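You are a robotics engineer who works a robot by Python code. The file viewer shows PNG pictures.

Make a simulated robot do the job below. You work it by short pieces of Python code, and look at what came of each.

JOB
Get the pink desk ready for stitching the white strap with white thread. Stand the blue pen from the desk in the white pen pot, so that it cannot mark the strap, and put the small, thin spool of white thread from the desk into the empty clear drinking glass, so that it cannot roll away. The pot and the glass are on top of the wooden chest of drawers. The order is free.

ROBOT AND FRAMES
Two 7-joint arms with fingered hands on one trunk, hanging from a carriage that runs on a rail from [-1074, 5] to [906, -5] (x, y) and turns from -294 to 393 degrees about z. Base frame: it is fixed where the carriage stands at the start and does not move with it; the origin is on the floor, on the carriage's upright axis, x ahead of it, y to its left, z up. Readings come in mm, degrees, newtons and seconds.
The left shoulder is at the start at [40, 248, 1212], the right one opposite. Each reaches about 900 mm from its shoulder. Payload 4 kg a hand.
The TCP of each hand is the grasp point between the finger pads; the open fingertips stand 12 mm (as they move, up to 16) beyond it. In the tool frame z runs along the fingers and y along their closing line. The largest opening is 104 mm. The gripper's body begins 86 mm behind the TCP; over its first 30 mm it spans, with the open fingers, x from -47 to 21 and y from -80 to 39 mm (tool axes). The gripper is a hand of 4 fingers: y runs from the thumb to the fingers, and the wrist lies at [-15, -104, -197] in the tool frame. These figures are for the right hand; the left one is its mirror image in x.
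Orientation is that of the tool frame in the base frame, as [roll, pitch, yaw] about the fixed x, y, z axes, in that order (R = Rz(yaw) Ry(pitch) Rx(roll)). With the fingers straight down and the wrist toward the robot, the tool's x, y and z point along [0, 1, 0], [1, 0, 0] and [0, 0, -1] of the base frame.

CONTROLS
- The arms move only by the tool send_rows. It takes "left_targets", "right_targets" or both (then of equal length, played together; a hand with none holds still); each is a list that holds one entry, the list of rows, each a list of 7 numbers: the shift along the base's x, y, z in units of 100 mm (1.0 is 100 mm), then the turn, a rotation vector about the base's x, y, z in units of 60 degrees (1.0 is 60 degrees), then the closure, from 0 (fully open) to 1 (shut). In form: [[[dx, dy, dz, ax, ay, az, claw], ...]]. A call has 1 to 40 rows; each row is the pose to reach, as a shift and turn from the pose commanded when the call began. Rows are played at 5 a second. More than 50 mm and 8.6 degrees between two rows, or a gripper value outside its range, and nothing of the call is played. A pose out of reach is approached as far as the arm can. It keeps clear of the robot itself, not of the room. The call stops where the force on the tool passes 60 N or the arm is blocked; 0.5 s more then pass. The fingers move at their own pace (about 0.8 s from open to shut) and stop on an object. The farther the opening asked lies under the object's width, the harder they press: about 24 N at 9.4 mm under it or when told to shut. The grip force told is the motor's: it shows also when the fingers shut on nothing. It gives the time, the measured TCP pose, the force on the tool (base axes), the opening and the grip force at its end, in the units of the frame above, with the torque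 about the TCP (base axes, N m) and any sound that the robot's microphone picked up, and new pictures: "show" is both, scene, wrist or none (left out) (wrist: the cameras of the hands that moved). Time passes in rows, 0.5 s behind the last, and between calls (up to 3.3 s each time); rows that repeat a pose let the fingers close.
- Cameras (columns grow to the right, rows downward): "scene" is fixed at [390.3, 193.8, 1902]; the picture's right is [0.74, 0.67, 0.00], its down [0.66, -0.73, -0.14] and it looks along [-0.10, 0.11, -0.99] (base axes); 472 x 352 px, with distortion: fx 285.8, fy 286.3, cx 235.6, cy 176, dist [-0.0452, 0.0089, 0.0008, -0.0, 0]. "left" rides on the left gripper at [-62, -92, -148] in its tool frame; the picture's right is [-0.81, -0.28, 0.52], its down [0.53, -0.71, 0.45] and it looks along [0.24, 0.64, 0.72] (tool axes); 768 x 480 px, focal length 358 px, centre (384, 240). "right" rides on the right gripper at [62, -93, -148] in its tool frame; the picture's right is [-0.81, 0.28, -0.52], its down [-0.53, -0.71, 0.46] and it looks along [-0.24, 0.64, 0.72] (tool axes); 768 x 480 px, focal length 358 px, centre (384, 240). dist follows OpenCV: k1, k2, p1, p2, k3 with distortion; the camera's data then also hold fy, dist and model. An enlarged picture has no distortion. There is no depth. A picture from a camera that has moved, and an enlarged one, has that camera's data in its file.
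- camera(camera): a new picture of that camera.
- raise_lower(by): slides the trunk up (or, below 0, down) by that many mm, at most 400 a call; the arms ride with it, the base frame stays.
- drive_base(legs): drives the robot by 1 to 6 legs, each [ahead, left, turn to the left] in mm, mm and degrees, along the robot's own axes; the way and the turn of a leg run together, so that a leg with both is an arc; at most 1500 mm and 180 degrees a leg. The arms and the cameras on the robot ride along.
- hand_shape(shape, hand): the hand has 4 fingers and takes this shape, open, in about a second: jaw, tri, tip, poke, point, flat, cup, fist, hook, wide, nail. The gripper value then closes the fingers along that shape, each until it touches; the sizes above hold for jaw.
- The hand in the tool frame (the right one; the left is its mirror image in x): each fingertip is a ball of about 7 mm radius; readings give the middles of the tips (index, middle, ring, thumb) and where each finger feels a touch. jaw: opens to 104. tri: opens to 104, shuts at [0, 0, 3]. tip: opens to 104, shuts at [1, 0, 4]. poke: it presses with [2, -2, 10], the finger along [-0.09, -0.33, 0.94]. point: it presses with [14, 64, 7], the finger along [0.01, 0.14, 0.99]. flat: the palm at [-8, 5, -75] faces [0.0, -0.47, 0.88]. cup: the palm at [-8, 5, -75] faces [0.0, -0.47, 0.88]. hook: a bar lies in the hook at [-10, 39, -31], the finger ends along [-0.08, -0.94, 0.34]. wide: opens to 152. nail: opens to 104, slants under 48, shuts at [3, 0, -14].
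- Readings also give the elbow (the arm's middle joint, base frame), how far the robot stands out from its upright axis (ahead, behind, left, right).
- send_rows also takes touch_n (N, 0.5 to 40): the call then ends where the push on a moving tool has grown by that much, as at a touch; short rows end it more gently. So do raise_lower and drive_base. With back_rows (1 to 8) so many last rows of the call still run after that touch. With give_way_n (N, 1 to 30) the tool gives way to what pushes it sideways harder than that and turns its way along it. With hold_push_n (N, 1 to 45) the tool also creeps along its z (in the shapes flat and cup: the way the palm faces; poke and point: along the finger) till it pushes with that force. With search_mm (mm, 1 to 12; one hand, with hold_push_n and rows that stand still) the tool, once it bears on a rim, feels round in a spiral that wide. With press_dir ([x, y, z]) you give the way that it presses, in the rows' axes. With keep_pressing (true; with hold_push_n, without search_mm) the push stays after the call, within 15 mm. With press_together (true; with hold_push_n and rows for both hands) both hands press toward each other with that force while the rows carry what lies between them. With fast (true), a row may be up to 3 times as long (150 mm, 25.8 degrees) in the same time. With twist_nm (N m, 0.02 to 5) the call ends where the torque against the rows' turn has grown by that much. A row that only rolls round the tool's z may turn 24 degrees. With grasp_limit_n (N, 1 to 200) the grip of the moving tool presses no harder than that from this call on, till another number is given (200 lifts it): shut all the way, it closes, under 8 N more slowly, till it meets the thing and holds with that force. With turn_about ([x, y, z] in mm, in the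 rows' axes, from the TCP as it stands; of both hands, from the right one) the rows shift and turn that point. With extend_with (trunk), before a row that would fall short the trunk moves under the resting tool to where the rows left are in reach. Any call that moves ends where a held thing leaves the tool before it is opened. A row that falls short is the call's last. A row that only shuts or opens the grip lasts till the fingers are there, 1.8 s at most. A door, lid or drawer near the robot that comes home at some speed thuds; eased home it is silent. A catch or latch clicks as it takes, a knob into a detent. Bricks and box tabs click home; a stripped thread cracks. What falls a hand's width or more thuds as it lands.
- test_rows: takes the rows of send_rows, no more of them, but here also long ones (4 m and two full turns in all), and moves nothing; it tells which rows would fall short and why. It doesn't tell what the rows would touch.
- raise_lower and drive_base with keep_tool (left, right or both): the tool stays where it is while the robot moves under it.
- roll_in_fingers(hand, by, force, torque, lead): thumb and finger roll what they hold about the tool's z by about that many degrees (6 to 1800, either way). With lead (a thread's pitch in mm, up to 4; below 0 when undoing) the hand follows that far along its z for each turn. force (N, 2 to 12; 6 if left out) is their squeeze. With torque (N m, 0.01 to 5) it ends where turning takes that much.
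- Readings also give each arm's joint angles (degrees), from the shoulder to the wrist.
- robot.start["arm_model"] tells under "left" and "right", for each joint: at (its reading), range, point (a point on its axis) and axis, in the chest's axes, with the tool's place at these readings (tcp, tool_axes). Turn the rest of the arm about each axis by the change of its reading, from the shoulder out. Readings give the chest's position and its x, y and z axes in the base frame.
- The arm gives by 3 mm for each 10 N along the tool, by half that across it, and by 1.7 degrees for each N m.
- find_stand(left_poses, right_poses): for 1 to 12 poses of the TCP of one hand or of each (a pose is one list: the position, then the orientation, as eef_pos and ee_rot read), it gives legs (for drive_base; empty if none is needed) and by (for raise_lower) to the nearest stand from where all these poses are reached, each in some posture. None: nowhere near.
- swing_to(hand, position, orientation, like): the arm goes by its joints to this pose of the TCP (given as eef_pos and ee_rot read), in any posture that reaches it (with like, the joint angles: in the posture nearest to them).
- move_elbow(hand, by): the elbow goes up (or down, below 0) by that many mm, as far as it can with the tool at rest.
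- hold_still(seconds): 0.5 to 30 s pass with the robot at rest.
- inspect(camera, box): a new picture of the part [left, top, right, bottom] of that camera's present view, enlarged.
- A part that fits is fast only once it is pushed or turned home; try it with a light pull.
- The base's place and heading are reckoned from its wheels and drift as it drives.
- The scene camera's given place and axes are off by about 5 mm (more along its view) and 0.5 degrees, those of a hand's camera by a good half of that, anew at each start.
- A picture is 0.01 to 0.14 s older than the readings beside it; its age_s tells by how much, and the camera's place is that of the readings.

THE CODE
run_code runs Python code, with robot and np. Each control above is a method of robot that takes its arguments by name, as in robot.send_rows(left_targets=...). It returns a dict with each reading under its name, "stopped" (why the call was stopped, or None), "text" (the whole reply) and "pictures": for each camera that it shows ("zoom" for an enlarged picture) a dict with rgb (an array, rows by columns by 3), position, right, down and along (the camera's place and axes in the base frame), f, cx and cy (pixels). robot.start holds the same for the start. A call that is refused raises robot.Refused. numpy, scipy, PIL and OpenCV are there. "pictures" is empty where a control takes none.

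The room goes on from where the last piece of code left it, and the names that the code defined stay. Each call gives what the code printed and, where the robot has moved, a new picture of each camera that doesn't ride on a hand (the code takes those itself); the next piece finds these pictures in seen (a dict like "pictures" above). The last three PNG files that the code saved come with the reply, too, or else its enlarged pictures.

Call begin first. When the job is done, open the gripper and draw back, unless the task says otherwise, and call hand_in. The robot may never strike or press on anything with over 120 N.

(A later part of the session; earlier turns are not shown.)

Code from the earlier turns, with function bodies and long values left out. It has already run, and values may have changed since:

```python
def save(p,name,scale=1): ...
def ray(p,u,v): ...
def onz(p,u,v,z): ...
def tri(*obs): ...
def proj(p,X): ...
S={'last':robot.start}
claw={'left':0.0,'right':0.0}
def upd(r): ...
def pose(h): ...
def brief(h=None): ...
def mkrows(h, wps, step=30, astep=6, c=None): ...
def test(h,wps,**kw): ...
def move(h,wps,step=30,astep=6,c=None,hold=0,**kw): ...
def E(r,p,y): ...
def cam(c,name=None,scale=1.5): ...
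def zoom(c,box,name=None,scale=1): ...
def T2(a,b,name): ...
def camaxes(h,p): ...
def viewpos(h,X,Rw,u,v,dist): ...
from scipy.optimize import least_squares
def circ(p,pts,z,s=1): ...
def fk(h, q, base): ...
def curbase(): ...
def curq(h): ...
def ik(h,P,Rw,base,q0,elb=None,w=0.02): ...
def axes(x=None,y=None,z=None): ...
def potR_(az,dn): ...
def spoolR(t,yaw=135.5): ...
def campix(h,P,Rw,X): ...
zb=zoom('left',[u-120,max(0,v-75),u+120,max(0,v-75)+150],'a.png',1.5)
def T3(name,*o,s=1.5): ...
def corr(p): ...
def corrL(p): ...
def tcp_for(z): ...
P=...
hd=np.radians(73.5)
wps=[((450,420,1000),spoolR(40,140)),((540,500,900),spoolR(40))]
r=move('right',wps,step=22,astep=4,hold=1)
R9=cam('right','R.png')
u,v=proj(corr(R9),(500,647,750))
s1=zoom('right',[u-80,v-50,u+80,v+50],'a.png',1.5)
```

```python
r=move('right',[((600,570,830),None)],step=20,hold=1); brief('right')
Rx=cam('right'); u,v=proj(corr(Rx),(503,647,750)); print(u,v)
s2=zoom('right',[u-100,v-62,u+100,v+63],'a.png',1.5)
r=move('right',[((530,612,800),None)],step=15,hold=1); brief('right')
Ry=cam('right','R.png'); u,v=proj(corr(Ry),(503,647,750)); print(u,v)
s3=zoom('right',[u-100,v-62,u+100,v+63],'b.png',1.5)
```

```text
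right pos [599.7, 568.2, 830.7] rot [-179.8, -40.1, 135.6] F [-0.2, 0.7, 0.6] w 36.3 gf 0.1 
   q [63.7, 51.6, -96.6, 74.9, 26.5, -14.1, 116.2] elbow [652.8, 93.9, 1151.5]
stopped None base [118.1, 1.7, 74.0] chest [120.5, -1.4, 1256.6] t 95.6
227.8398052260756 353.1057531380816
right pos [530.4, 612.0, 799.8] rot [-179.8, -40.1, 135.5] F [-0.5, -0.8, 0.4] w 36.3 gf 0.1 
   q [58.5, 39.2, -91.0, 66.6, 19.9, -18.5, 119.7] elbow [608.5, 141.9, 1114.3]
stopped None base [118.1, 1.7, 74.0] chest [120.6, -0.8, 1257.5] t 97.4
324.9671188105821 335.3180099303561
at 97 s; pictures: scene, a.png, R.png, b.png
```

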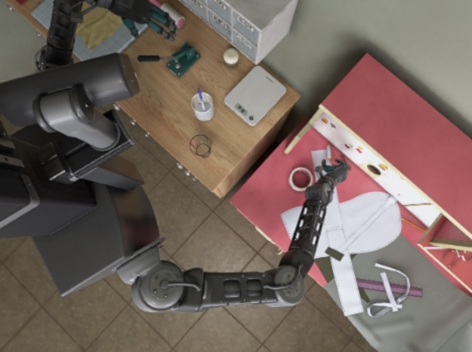

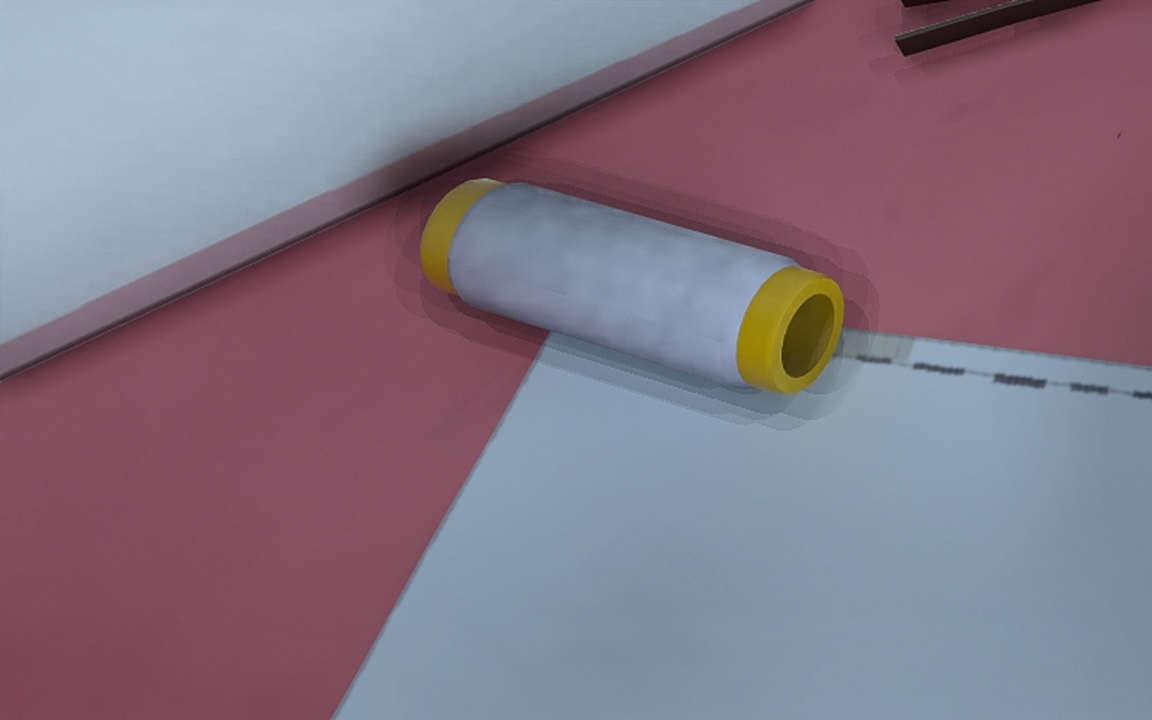

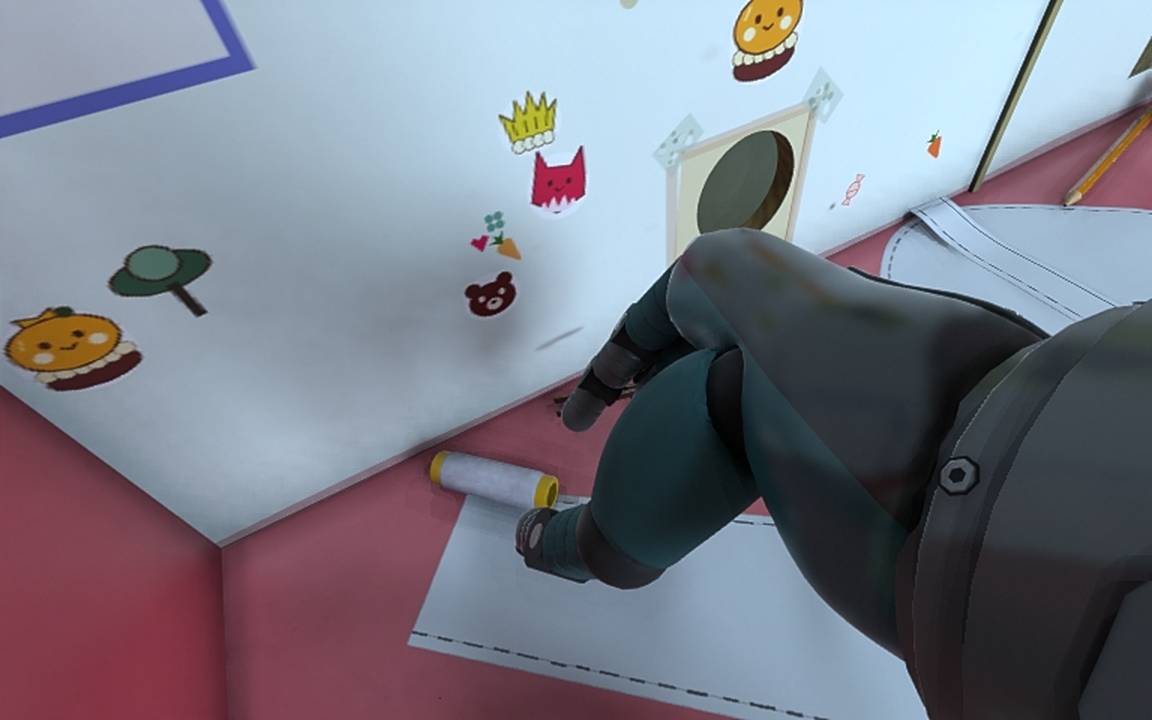

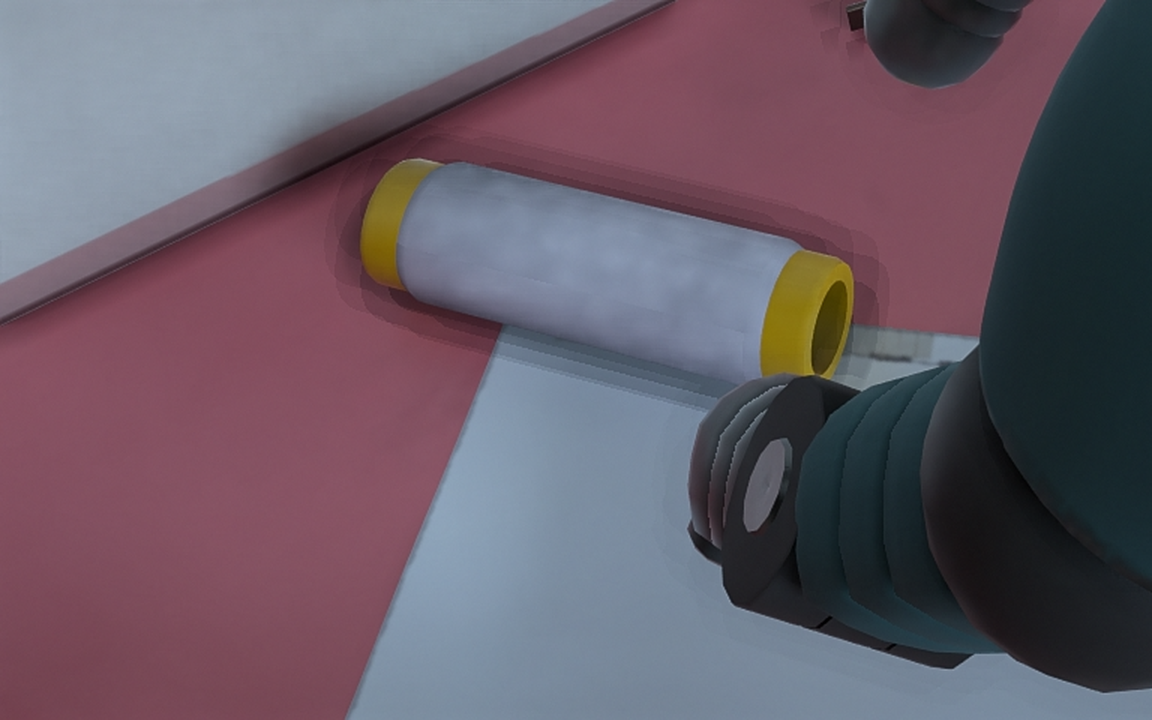

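```python
c1,c2,c3=corr(s1),corr(s2),corr(s3)
ne=T3('near end hole',(c1,798,341),(c2,808,335),(c3,829,328))
T3('dash',(c1,910,373),(c2,938,369))
T3('threader end',(c1,843,103),(c2,900,47))
T3('strap corner',(corr(R9),402,540),(corr(Ry),408,644))
T3('board corner',(corr(R9),281,489),(corr(Ry),220,548))
# axis from silhouettes: planes through the middle line in each view
def plane(p,a,b):
    o,d1=ray(p,a[0]/1.5,a[1]/1.5); _,d2=ray(p,b[0]/1.5,b[1]/1.5); n=np.cross(d1,d2); return o,n/np.linalg.norm(n)
sil=[(c1,((520,216),(765,272)),((480,324),(735,386))),(c2,((530,184),(785,260)),((470,305),(735,384))),(c3,((470,163),(790,240)),((420,300),(720,378)))]
def f(x):
    yaw,off,z,rad=x; a=np.array([np.cos(yaw),np.sin(yaw),0]); n_=np.array([a[1],-a[0],0]); c=np.array([500,650,z])+n_*off; e=[]
    for p,e1,e2 in sil:
        for ed in (e1,e2):
            o,n=plane(p,*ed)
            for s in (-22,22): e.append(abs((c+a*s-o)@n)-rad)
    return e
o=least_squares(f,[np.radians(135),0,749,8.5]); print(np.degrees(o.x[0]),o.x[1:],np.array(o.fun))
yaw,off,zs_,rad=o.x; a=np.array([np.cos(yaw),np.sin(yaw),0]); cs=np.array([500,650,zs_])+np.array([a[1],-a[0],0])*off
print('near end along',(ne-cs)@a,'off axis',(ne-cs)-a*((ne-cs)@a))
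print('far', onz(c3,392/1.5,224/1.5,zs_), (onz(c3,392/1.5,224/1.5,zs_)-cs)@a)
```

```text
near end hole [529.7 638.5 743.3] [0.5, 0.3, 0.6]
dash [542.5 628.5 736.4] [0.0, 0.0]
threader end [553.8 681.  738.6] [0.2, 0.2]
strap corner [453.  615.7 734.5] [0.7, 0.7]
board corner [386.2 699.7 739.8] [0.2, 0.2]
139.69115000248718 [-1446.2   148.6  1560.6] [ -2.7   2.  -11.2  -6.4   9.   14.5  -9.3  -4.6   4.1   8.9  -4.5   0.2]
near end along -30.0886398000853 off axis [ 942.3 1110.8  594.7]
far [ 445.3 1158.8  148.6] 370.87098684232006
at 97 s; pictures: none, as the robot has not moved
```

```python
o=least_squares(f,[np.radians(135),12,744,8.5],bounds=([2,-20,730,5],[2.8,40,760,12])); print(np.degrees(o.x[0]),o.x[1:],np.array(o.fun))
yaw,off,zs_,rad=o.x; a=np.array([np.cos(yaw),np.sin(yaw),0]); cs=np.array([500,650,zs_])+np.array([a[1],-a[0],0])*off
print('near end along',(ne-cs)@a,'off axis',(ne-cs)-a*((ne-cs)@a))
for p,uv in ((c3,(395,224)),(c2,(458,236)),(c1,(462,264))):
    fe=onz(p,uv[0]/1.5,uv[1]/1.5,ne[2]); d=fe-ne; print(fe,np.linalg.norm(d),np.degrees(np.arctan2(d[1],d[0])))
P,Rh=pose('right')
for t in S['last']['right_fingertips']: print(t,proj(c3,P+Rh.apply(t))*1.5)
```

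```text
132.6961117628627 [ 12.7 746.3   8.5] [-0.4 -0.3  0.3  0.3 -0.4  0.1 -0.1  0.3  0.5  0.5 -0.5 -0.3]
near end along -28.5927543885469 off axis [ 1.   0.9 -3. ]
[489.4 682.1 743.3] 59.369104867135256 132.81046908953442
[488.6 681.6 743.3] 59.54132629583618 133.68453472950745
[489.9 680.8 743.3] 58.01243218355075 133.25277927076957
[0.2, 23.3, 3.7] [918.4  41.7]
[-9.9, -4.8, -46.3] [1280.1  160.4]
[-25.1, -6.7, -54.7] [1517.2  249.5]
[0.6, -25.4, 3.5] [750.6 503.3]
at 97 s; pictures: none, as the robot has not moved
```

```python
Rs=spoolR(40,133)
a=np.array([np.cos(np.radians(133)),np.sin(np.radians(133)),0])
gp=np.array([530,638.7,746.5])+a*18-Rs.apply([0,1.8,0]); print(gp)
TC=np.array([0.4,-1,3.6])
def tcp_s(z): return np.array([gp[0],gp[1],z])-Rs.apply(TC)
r=move('right',[(tcp_s(785),Rs),(tcp_s(770),Rs)],step=8,hold=1,touch_n=2.5); brief('right')
s4=zoom('right',[270,230,470,390],'a.png',1.5)
zoom('scene',[300,125,370,185],'b.png',2);
```

```text
[516.4 650.6 746.5]
right pos [518.5, 650.5, 771.7] rot [179.8, -39.9, 133.2] F [-0.1, 0.4, -0.2] w 36.3 gf 0.1 
   q [58.0, 28.1, -91.6, 50.9, 19.1, -15.7, 121.9] elbow [563.7, 176.1, 1098.9]
stopped None base [118.1, 1.7, 74.0] chest [120.6, -0.9, 1257.2] t 100.0
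at 100 s; pictures: scene, a.png, b.png
```

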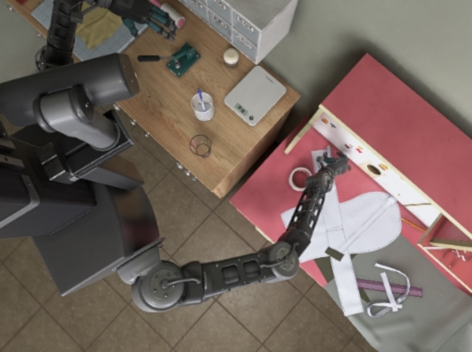

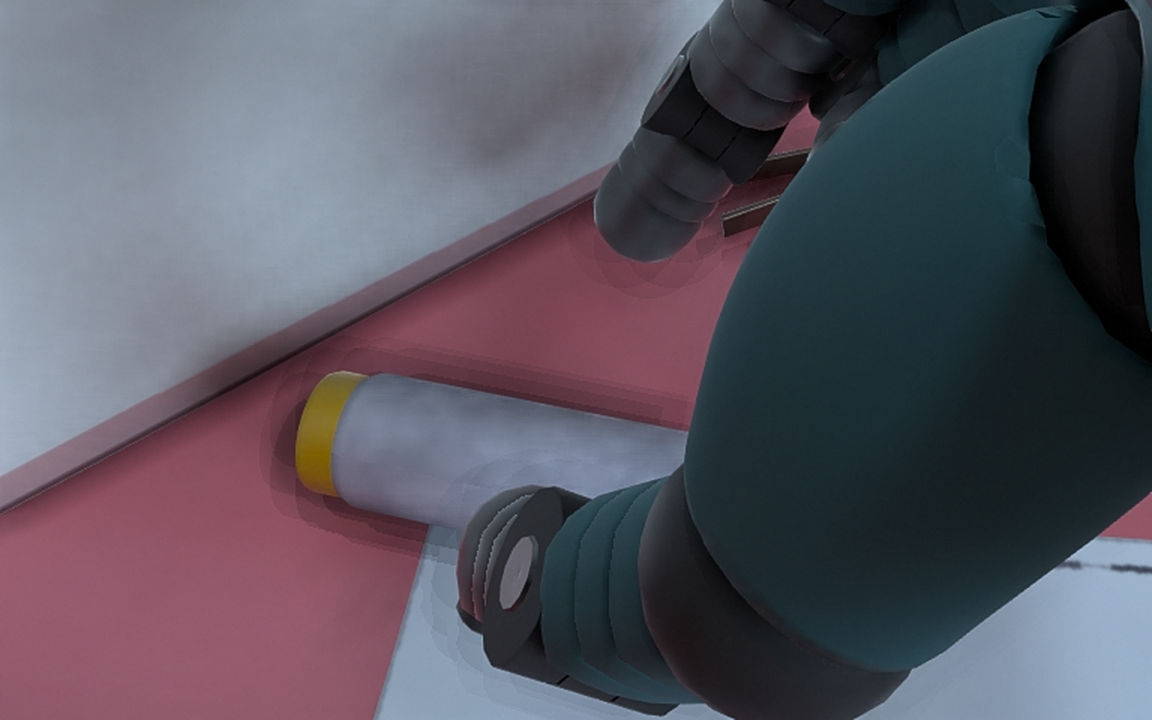

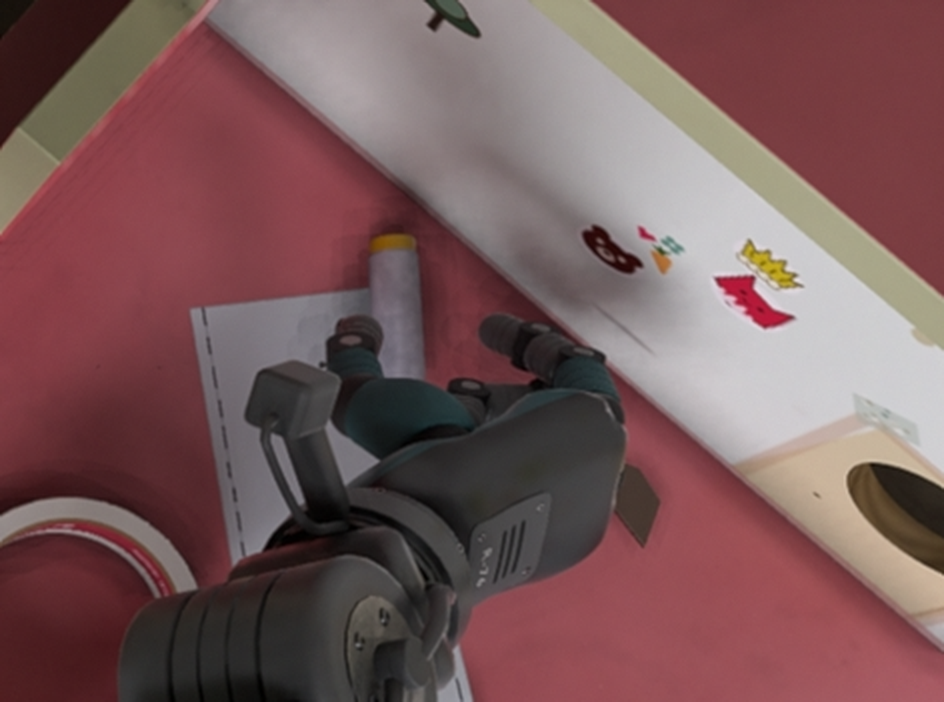

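```python
gp=gp-Rs.apply([0,1.2,0])
r=move('right',[(tcp_s(755),Rs)],step=5,touch_n=1.8); brief('right')
if not r['stopped']:
    r=move('right',[(tcp_s(740),Rs)],step=1.5,touch_n=1.8); brief('right')
print(r.get('right_touch'), r['right_fingertips'])
P,Rh=pose('right'); print([P+Rh.apply(t) for t in r['right_fingertips']])
s4=zoom('right',[270,230,470,390],'a.png',1.5)
zoom('scene',[300,125,370,185],'b.png',2);
```

```text
right pos [518.7, 647.6, 757.7] rot [179.8, -39.9, 133.2] F [-1.0, 0.0, -1.3] w 36.3 gf 0.0 
   q [56.0, 26.6, -89.9, 48.0, 16.9, -14.3, 122.3] elbow [552.6, 180.7, 1089.4]
stopped None base [118.1, 1.7, 74.0] chest [120.6, -0.8, 1257.2] t 101.1
STOPPED stopped in row 7 (right hand): the force on the tool changed by as much as was asked; the commanded pose now lies on the row's line, as far along as the tool got
right pos [518.6, 646.5, 750.5] rot [179.8, -39.9, 133.2] F [0.0, -0.6, 0.8] w 30.9 gf 5.4 
   q [55.3, 25.8, -89.3, 46.6, 16.3, -13.7, 122.2] elbow [551.2, 177.5, 1083.8]
stopped stopped in row 7 (right hand): the force on the tool changed by as much as was asked; the commanded pose now lies on the row's line, as far along as the tool got base [118.1, 1.7, 74.0] chest [120.6, -0.8, 1257.2] t 102.9
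None [[0.8, 19.0, 2.9], [-8.6, -4.3, -50.6], [-25.1, -6.8, -57.8], [1.0, -18.6, 2.2]]
[array([530.8, 661.3, 748.8]), array([542.1, 615. , 783.8]), array([552. , 600.7, 778.7]), array([503.5, 635.4, 749.4])]
at 103 s; pictures: scene, a.png, b.png
```

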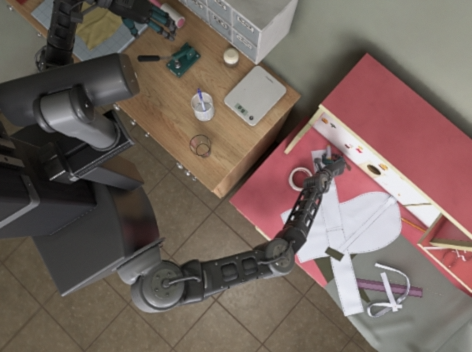

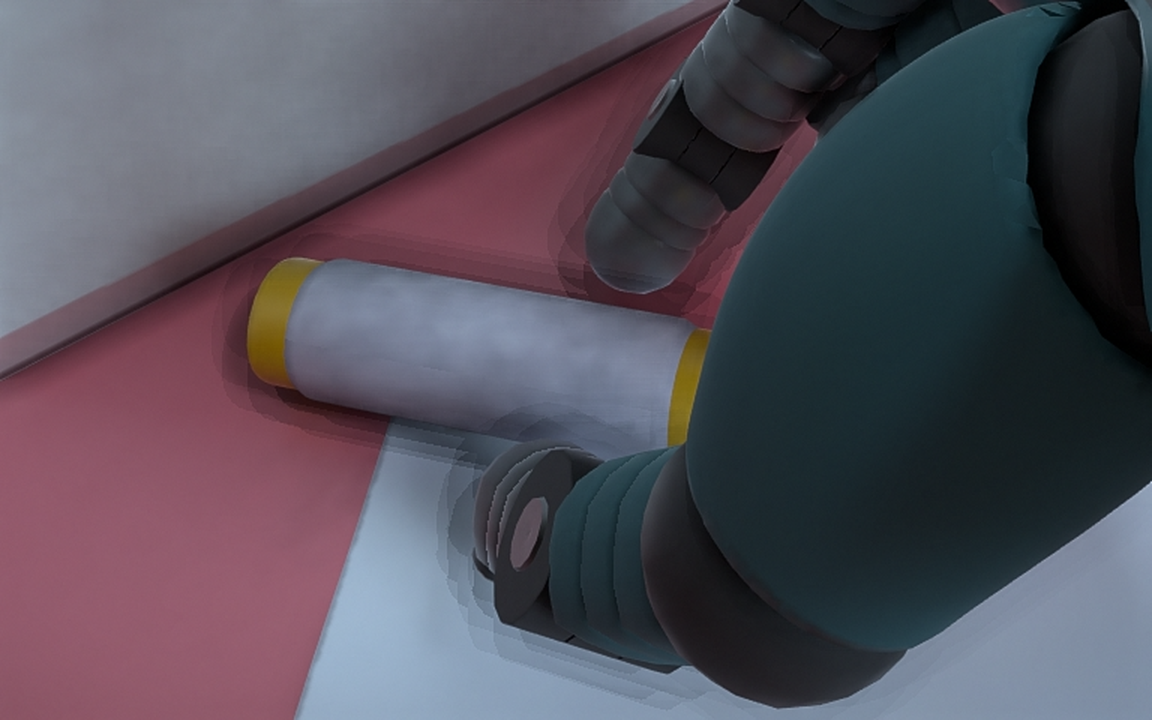

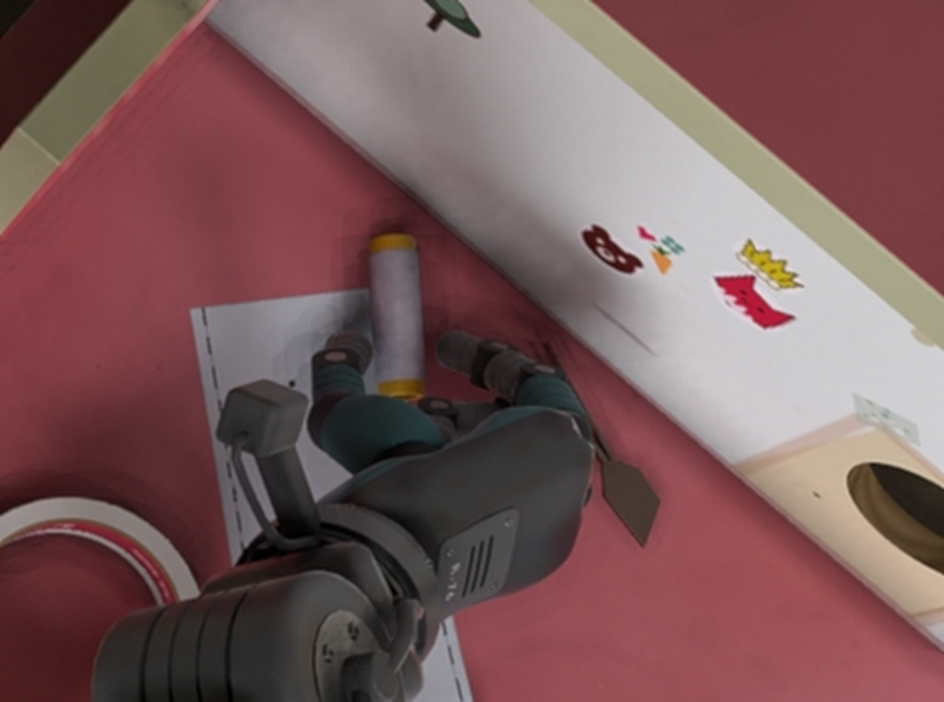

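```python
rows=[[0,0,0.008,0,0,0,0.72]]*2+[[0,0,0.008,0,0,0,c] for c in (0.78,0.84,0.92,1,1,1,1)]
r=upd(robot.send_rows(right_targets=[rows],grasp_limit_n=6)); claw['right']=1.0
brief('right'); print(r.get('right_touch'), r['right_fingertips'])
s4=zoom('right',[270,230,470,390],'a.png',1.5)
zoom('scene',[300,125,370,185],'b.png',2);
```

```text
right pos [516.3, 647.3, 752.9] rot [179.8, -39.9, 133.2] F [-0.6, 0.7, 0.4] w 14.2 gf 6.3 
   q [55.4, 25.8, -89.3, 46.6, 16.3, -13.8, 122.2] elbow [551.2, 177.5, 1083.8]
stopped None base [118.1, 1.7, 74.0] chest [120.7, -0.8, 1257.2] t 105.7
[[-0.1, 8.7, 3.5], None, None, [1.1, -7.1, 3.5]] [[0.2, 13.6, 3.8], [-7.7, -4.5, -58.1], [-25.1, -4.7, -64.9], [-0.4, -12.1, 2.8]]
at 106 s; pictures: scene, a.png, b.png
```

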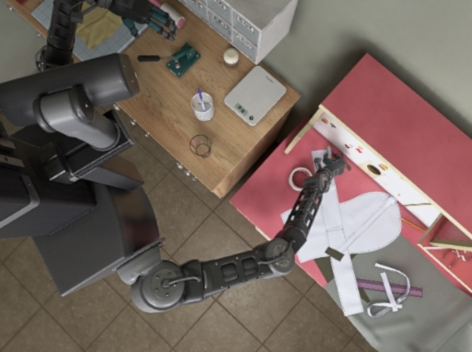

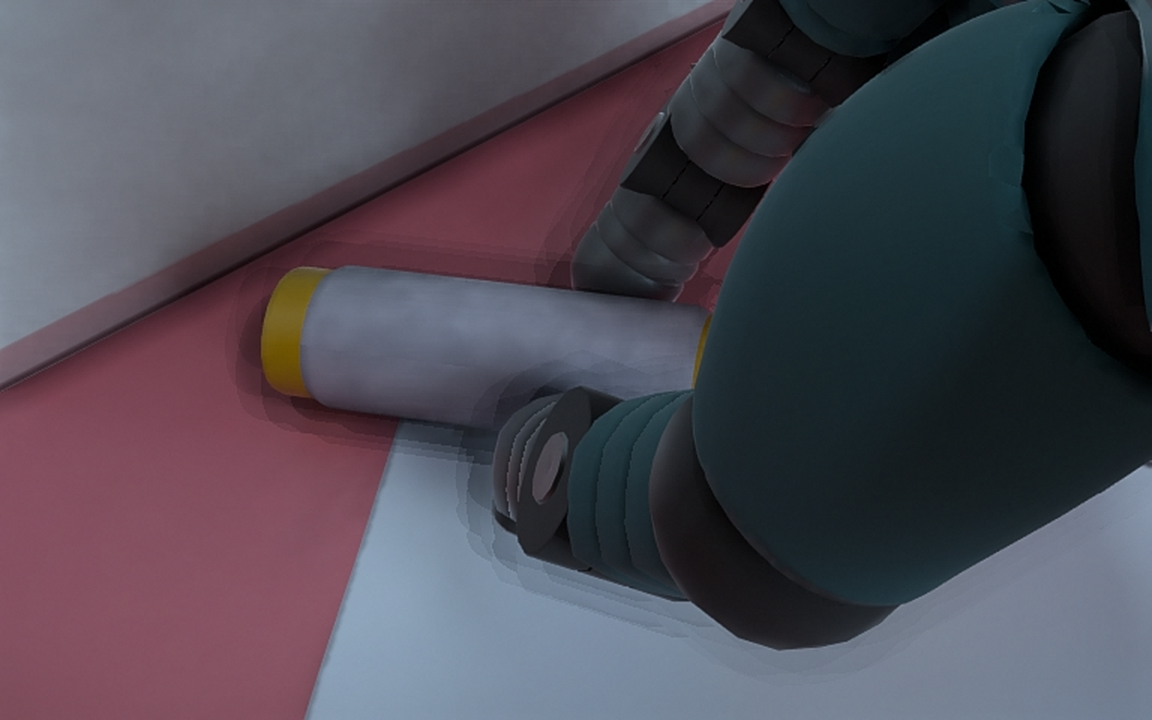

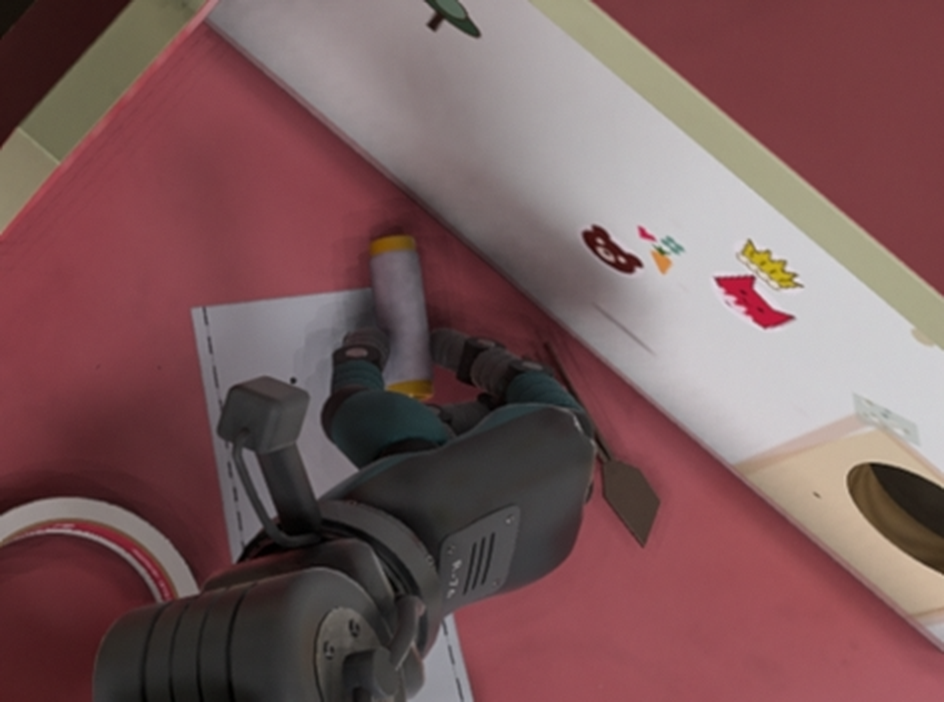

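```python
P,Rh=pose('right')
r=move('right',[(P+[2,-3,15],None),(P+[6,-12,32],None)],step=6,hold=2); brief('right'); print(r.get('right_touch'), r['right_fingertips'])
s5=zoom('right',[270,230,470,390],'a.png',1.5)
zoom('scene',[300,125,370,185],'b.png',2);
```

```text
right pos [522.9, 636.1, 783.6] rot [179.8, -39.9, 133.2] F [0.3, 0.9, -0.4] w 14.2 gf 6.0 
   q [57.1, 32.7, -89.1, 58.2, 18.2, -18.7, 121.0] elbow [583.3, 159.1, 1101.7]
stopped None base [118.1, 1.7, 74.0] chest [120.6, -0.8, 1257.2] t 107.7
[[0.4, 8.6, 3.5], None, None, [-0.3, -6.5, 2.6]] [[0.2, 13.6, 3.8], [-8.5, -3.2, -58.3], [-25.6, -4.5, -65.8], [-0.4, -12.1, 2.8]]
at 108 s; pictures: scene, a.png, b.png
```

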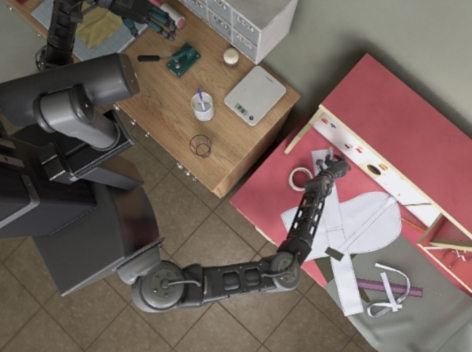

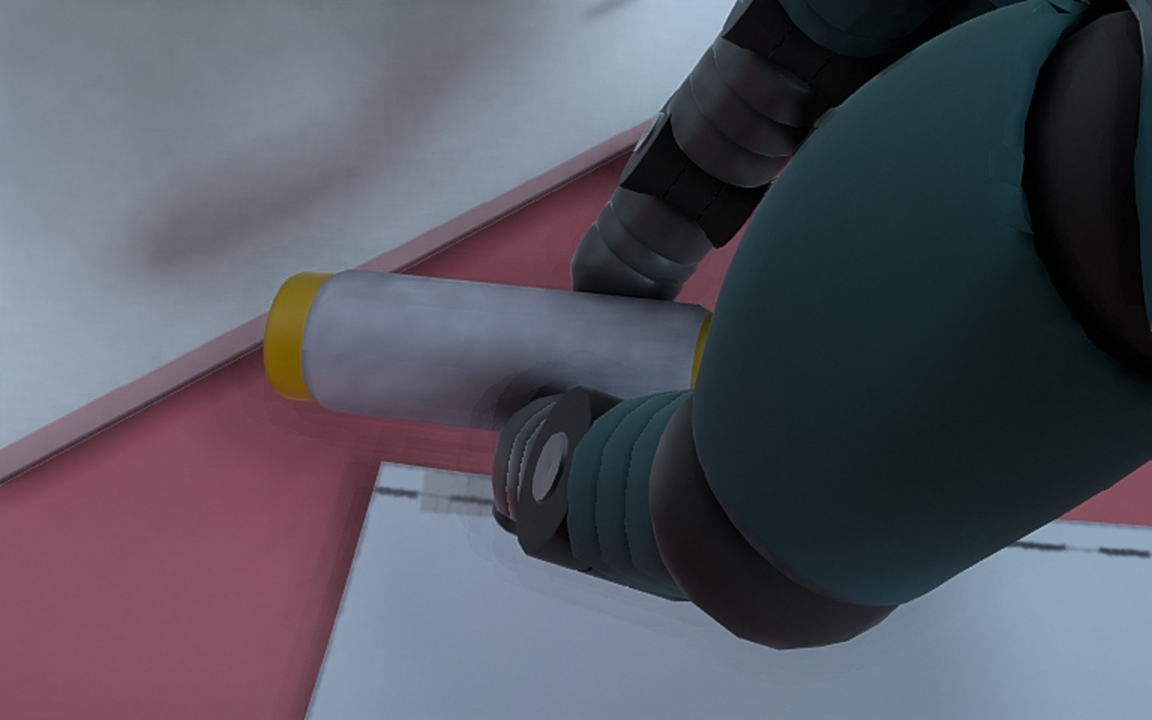

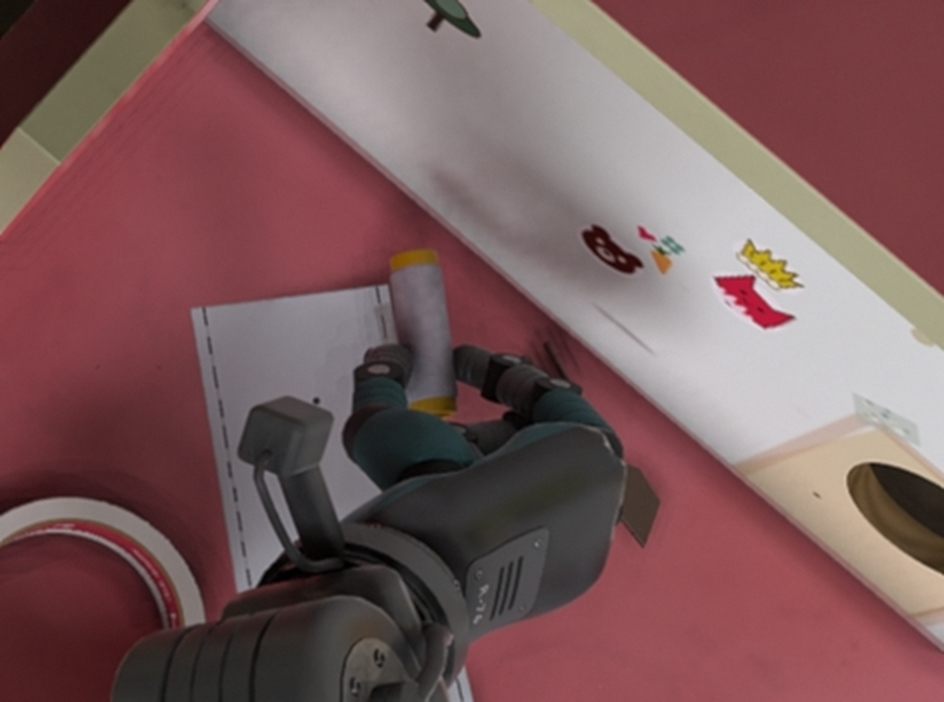

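```python
r=move('right',[((540,560,850),None),((520,450,930),None)],step=16,hold=1); brief('right'); print(r.get('right_touch'))
q0=curq('right')
for yaw in (200,230,260):
    for t in (-10,-25):
        Rw=spoolR(t,yaw)
        q,e,pts=ik('right',np.array((122,309,970)),Rw,curbase(),np.array([65,10,-100,120,20,-80,50.]),elb=1150)
        q2,e2,pts2=ik('right',np.array((122,309,875)),Rw,curbase(),q,elb=1100)
        print(yaw,t,round(e,1),q,pts[3],pts[5],'|',round(e2,1),q2,pts2[3])
```

```text
right pos [520.2, 450.0, 929.9] rot [179.9, -39.9, 132.6] F [-0.5, -0.2, -0.4] w 13.6 gf 6.6 
   q [57.2, 73.4, -85.2, 119.0, 15.7, -39.4, 126.2] elbow [693.0, -14.8, 1190.4]
stopped None base [118.1, 1.7, 74.0] chest [120.4, -0.5, 1256.8] t 111.3
[[-0.2, 10.1, 3.3], None, None, [0.3, -7.5, 2.6]]
200 -10 0.0 [ 71.2  11.6 -95.9 130.2  31.4 -97.1  75.3] [ 488.5  253.5 1149.3] [ 139.5  204.2 1166.8] | 0.0 [  62.4   13.  -105.1  123.    17.9  -89.3   75.7] [ 490.4  228.9 1100.3]
200 -25 0.0 [  71.6    1.8  -99.4  125.1   28.5 -110.7   71.1] [ 435.1  270.3 1149.4] [  92.3  187.  1155.1] | 0.0 [  63.     3.1 -108.9  117.5   16.3 -103.    72.2] [ 437.6  247.3 1100.4]
230 -10 0.0 [ 70.3  22.3 -93.3 133.   36.6 -74.3  44.3] [ 542.   224.9 1149.9] [ 189.6  227.  1166.8] | 0.0 [  60.8   23.2 -101.2  125.5   22.7  -66.5   43.6] [ 540.2  199.2 1100.1]
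230 -25 0.0 [ 71.4  14.8 -99.1 134.   24.3 -87.4  45.5] [ 505.3  246.1 1150. ] [ 157.3  188.5 1155.1] | 0.0 [  62.4   16.1 -108.2  125.9   10.   -79.6   46.4] [ 506.3  220.8 1100.2]
260 -10 0.0 [ 69.2  27.9 -89.2 128.8  57.8 -58.1   3.6] [ 567.7  205.7 1150.2] [ 221.5  271.7 1166.8] | 0.0 [ 59.1  28.  -95.1 121.6  46.8 -51.1  -0.4] [ 561.5  181.7 1100.2]
260 -25 0.0 [ 70.   27.4 -95.2 135.4  35.8 -61.2  11.4] [ 565.3  207.9 1150.7] [ 212.8  222.2 1155.1] | 0.0 [  59.9   27.8 -102.2  127.1   21.9  -53.4   10.2] [ 561.1  182.1 1100.1]
at 111 s; pictures: scene
```

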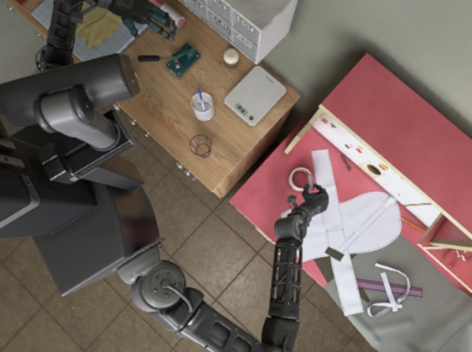

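```python
Rg=spoolR(-20,240)
w1=[((420,430,950),spoolR(20,175)),((290,390,975),spoolR(0,210))]
w2=[((130,315,965),Rg)]
test('right',w1+w2,step=20,astep=4.5)
r=move('right',w1,step=16,astep=4); brief('right'); print(r.get('right_touch'))
if not r['stopped'] and r.get('right_touch'):
    r=move('right',w2,step=16,astep=4,hold=1); brief('right'); print(r.get('right_touch'))
R10=cam('right','R.png'); L10=cam('left','L.png')
```

```text
29 every row is in reach
right fingertips at the last pose, as now bent (base frame): [[119.0, 323.0, 962.0], [126.0, 303.0, 1024.0], [134.0, 314.0, 1036.0], [142.0, 309.0, 963.0]]
right pos [289.7, 391.3, 976.6] rot [-179.7, -0.2, -149.9] F [0.6, 0.2, -0.2] w 13.6 gf 6.0 
   q [86.3, 49.1, -101.3, 128.3, 54.3, -51.5, 44.6] elbow [652.3, 128.6, 1237.2]
stopped None base [118.1, 1.7, 74.0] chest [120.6, -1.2, 1257.7] t 117.1
[[-0.3, 9.7, 3.0], None, None, [-0.4, -7.1, 3.2]]
right pos [129.4, 312.5, 963.5] rot [179.7, 20.0, -120.2] F [-0.5, 0.6, -0.7] w 14.7 gf 6.1 
   q [83.8, 20.6, -106.1, 134.5, 32.2, -66.4, 45.1] elbow [541.5, 245.2, 1216.9]
stopped None base [118.1, 1.7, 74.0] chest [120.6, -1.1, 1257.6] t 120.2
[[-0.5, 9.9, 3.3], None, None, [1.0, -6.8, 2.7]]
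at 120 s; pictures: scene, R.png, L.png
```

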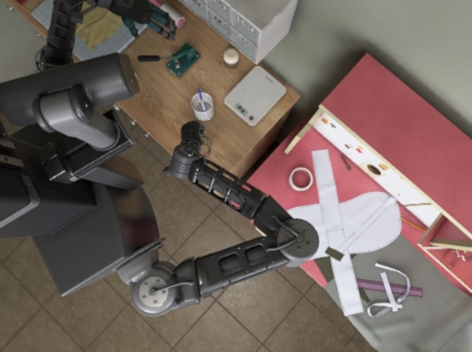

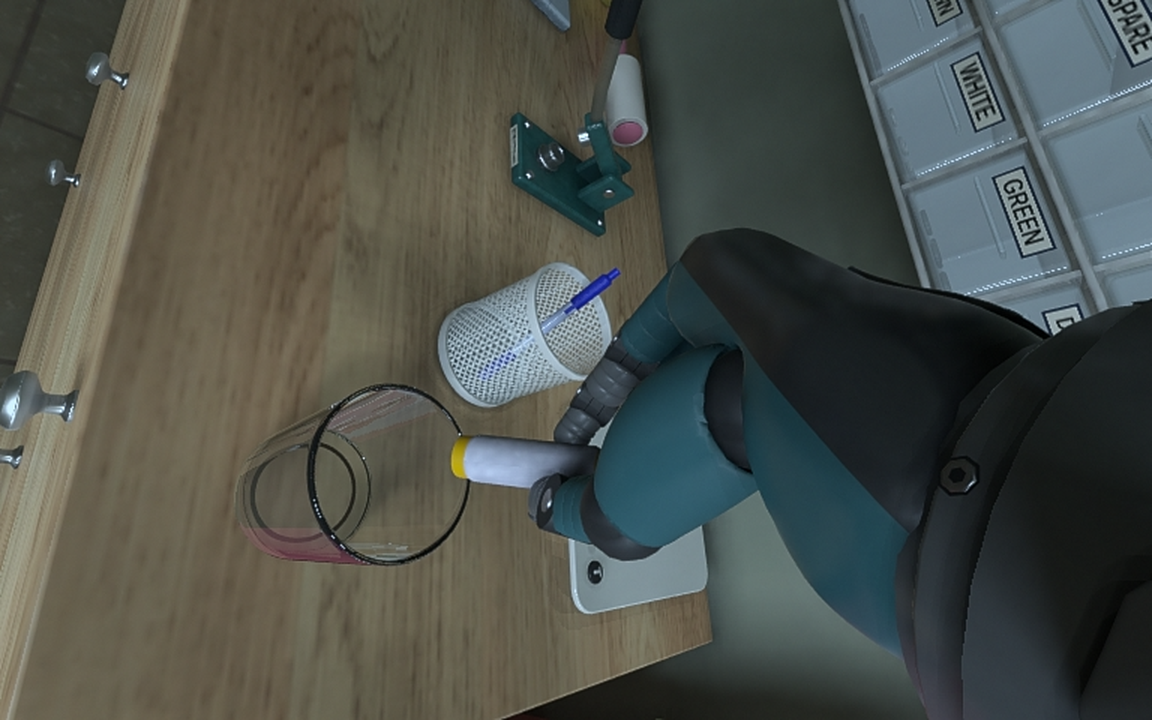

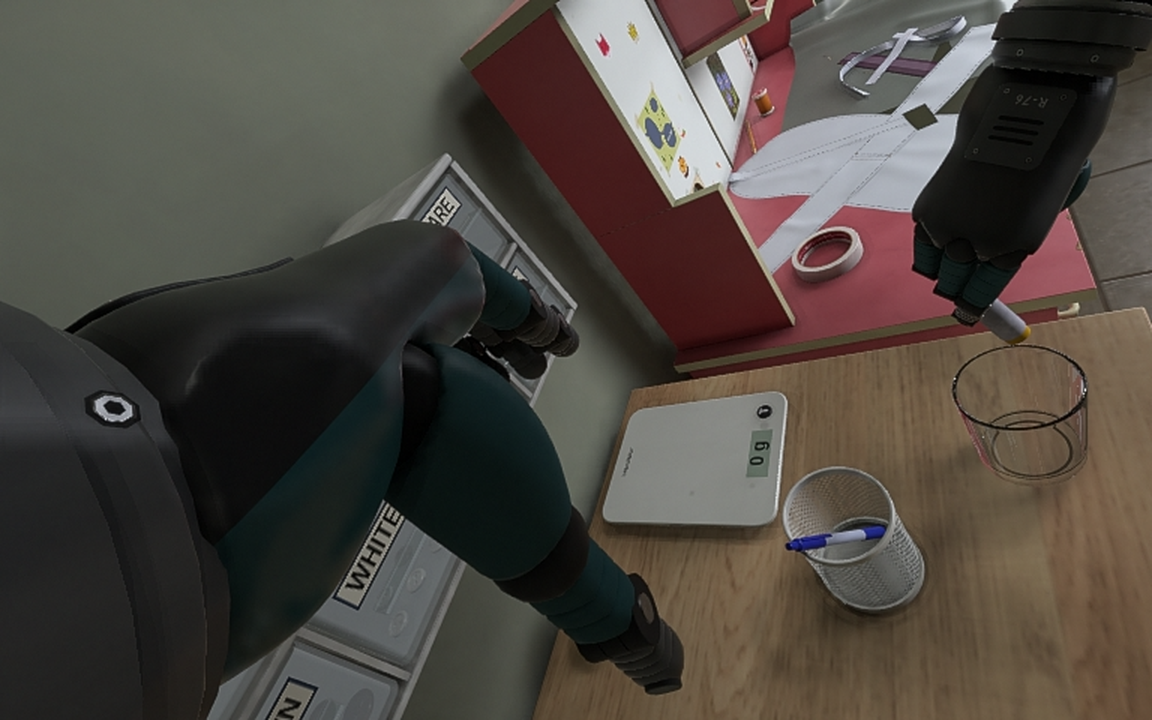

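```python
g1=zoom('right',[140,235,420,410],'a.png',1.5)
g2=zoom('left',[560,170,768,330],'b.png',1.5)
```

```text
at 120 s; pictures: a.png, b.png
```

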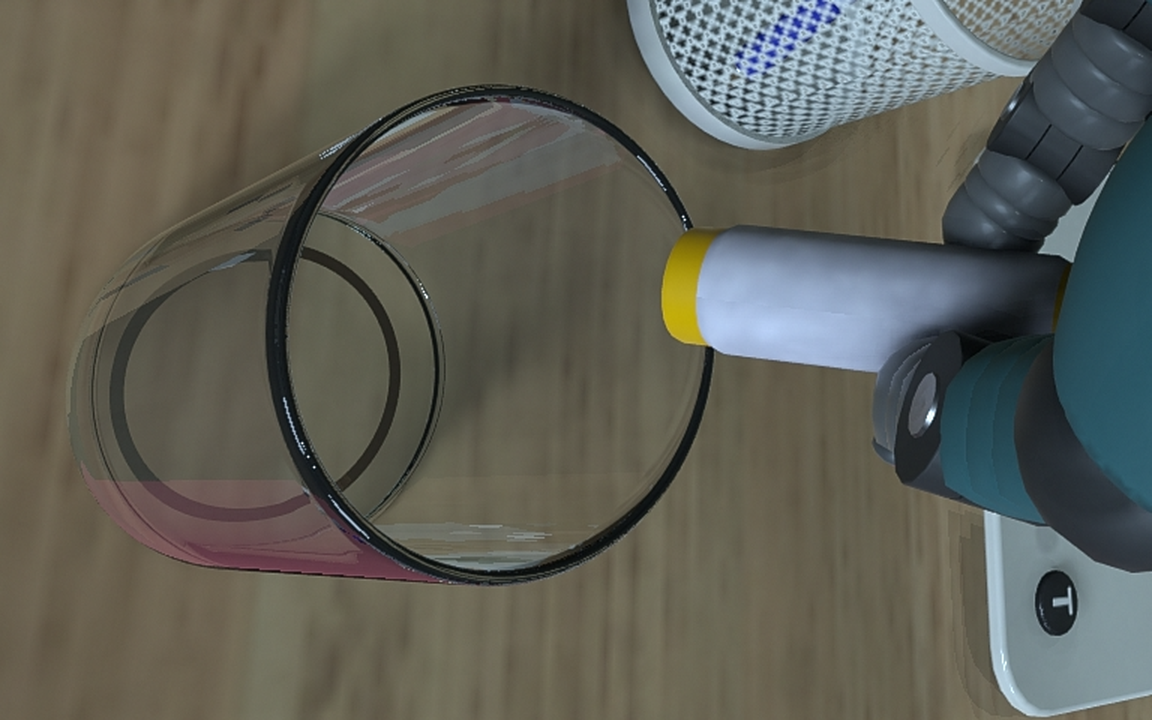

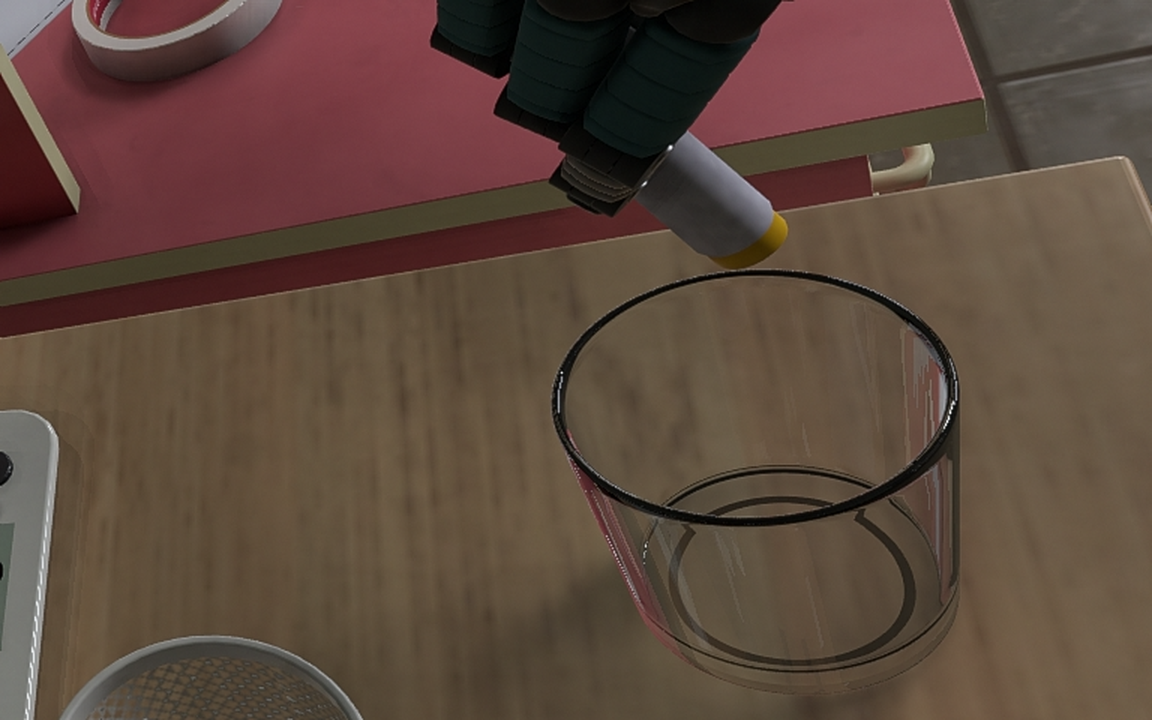

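```python
P,Rh=pose('right')
rimR=[(265,330),(295,205),(370,125),(490,84),(600,115),(675,190),(713,380),(675,480),(600,553),(490,585),(390,560),(300,475)]
rimL=[(551,405),(590,325),(680,281),(770,268),(880,290),(959,395),(920,470),(840,513),(745,526),(630,502)]
ringR=[(110,395),(135,312),(240,252),(330,257),(400,380),(370,470),(245,521),(150,490)]
ringL=[(668,580),(690,635),(790,665),(880,645),(916,590),(895,540)]
for z in (860,865,870,875,880): print(z,circ(corr(g1),rimR,z,1.5),circ(corrL(g2),rimL,z,1.5))
for z in (780,790,800): print(z,circ(corr(g1),ringR,z,1.5),circ(corrL(g2),ringL,z,1.5))
eW,res=tri((corr(g1),690/1.5,287/1.5),(corrL(g2),752/1.5,240/1.5)); print(eW,res,Rh.inv().apply(eW-P))
```

```text
860 (array([117.2, 317.6,  42.6]), np.float64(0.610772687273645)) (array([129.4, 307.5,  41.4]), np.float64(0.4865601540443407))
865 (array([118. , 314.4,  41.6]), np.float64(0.5973033352174824)) (array([125.6, 307.5,  40.9]), np.float64(0.4809234513477918))
870 (array([118.9, 311.2,  40.7]), np.float64(0.5838339829815808)) (array([121.8, 307.5,  40.4]), np.float64(0.47528674905247925))
875 (array([119.7, 308.1,  39.7]), np.float64(0.5703646306908468)) (array([118. , 307.5,  40. ]), np.float64(0.4696500468041833))
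880 (array([120.5, 304.9,  38.8]), np.float64(0.5568952790355723)) (array([114.2, 307.5,  39.5]), np.float64(0.4640133446083894))
780 (array([119.1, 311.9,  28. ]), np.float64(1.4874870441239239)) (array([121.8, 307.6,  27.4]), np.float64(1.2165969524020959))
790 (array([120.3, 307.4,  27.1]), np.float64(1.4389915437685872)) (array([115.5, 307.6,  26.8]), np.float64(1.1928167148926896))
800 (array([121.4, 302.9,  26.2]), np.float64(1.3904960454818784)) (array([109.3, 307.6,  26.3]), np.float64(1.1690364772886532))
[121.7 299.9 927.5] [0.5, 0.5] [26.2  0.2 28.7]
at 120 s; pictures: none, as the robot has not moved
```

```python
Pz=np.array([139.2,380.4,1000.6]); Rz=E(-179.8,0.1,174.9)
def bp(u,v,x):
    o,d=ray(corrL(zb),u/1.5,v/1.5); o=Rz.inv().apply(o-Pz); d=Rz.inv().apply(d); return o+d*(x-o[0])/d[0]
for nm,u,v,x in [('itip',583,510,0),('iDIP',532,508,8),('iPIP',470,453,10),('ttip',720,470,0),('tIP',740,419,9),('tMCP',742,265,0),('mDIP',597,390,-3)]:
    print(nm,bp(u,v,x))
```

```text
itip [ 0.  18.6  0.3]
iDIP [  8.   27.8 -10.3]
iPIP [ 10.   36.  -34.1]
ttip [  0.  -15.4   0.9]
tIP [  9.  -25.1 -17.7]
tMCP [  0.  -33.7 -52.9]
mDIP [ -3.    5.6 -32. ]
at 120 s; pictures: none, as the robot has not moved
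```

```python
GL=np.array([119.5,308.])
off=Rg.apply([0.5,-0.5,-11])
txy=GL-off[:2]; print(txy)
r=move('right',[((*txy,930),Rg),((*txy,895),Rg)],step=8,hold=1); brief('right')
g1=zoom('right',[220,220,500,395],'a.png',1.2)
r=move('right',[((*txy,876),Rg)],step=3,touch_n=2.2); brief('right'); print(r.get('right_touch'))
g1=zoom('right',[220,220,500,395],'b.png',1.5)
g2=zoom('left',[560,180,768,340],'c.png',1.5)
```

```text
[121.2 311.9]
right pos [121.0, 313.9, 895.6] rot [-179.7, 20.2, -119.9] F [0.0, -0.7, 0.2] w 15.3 gf 5.9 
   q [76.2, 17.9, -112.0, 127.7, 22.0, -64.1, 46.0] elbow [525.1, 241.0, 1171.1]
stopped None base [118.1, 1.7, 74.0] chest [120.6, -1.2, 1257.6] t 122.5
right pos [123.2, 313.6, 876.7] rot [-179.7, 19.7, -119.9] F [0.1, 0.4, 0.8] w 15.2 gf 5.9 
   q [74.6, 18.1, -113.8, 126.2, 19.3, -62.3, 46.8] elbow [523.5, 235.4, 1163.3]
stopped None base [118.1, 1.7, 74.0] chest [120.5, -1.2, 1258.0] t 124.2
[[0.2, 10.0, 3.0], None, None, [0.2, -7.1, 3.0]]
at 124 s; pictures: scene, a.png, b.png, c.png
```

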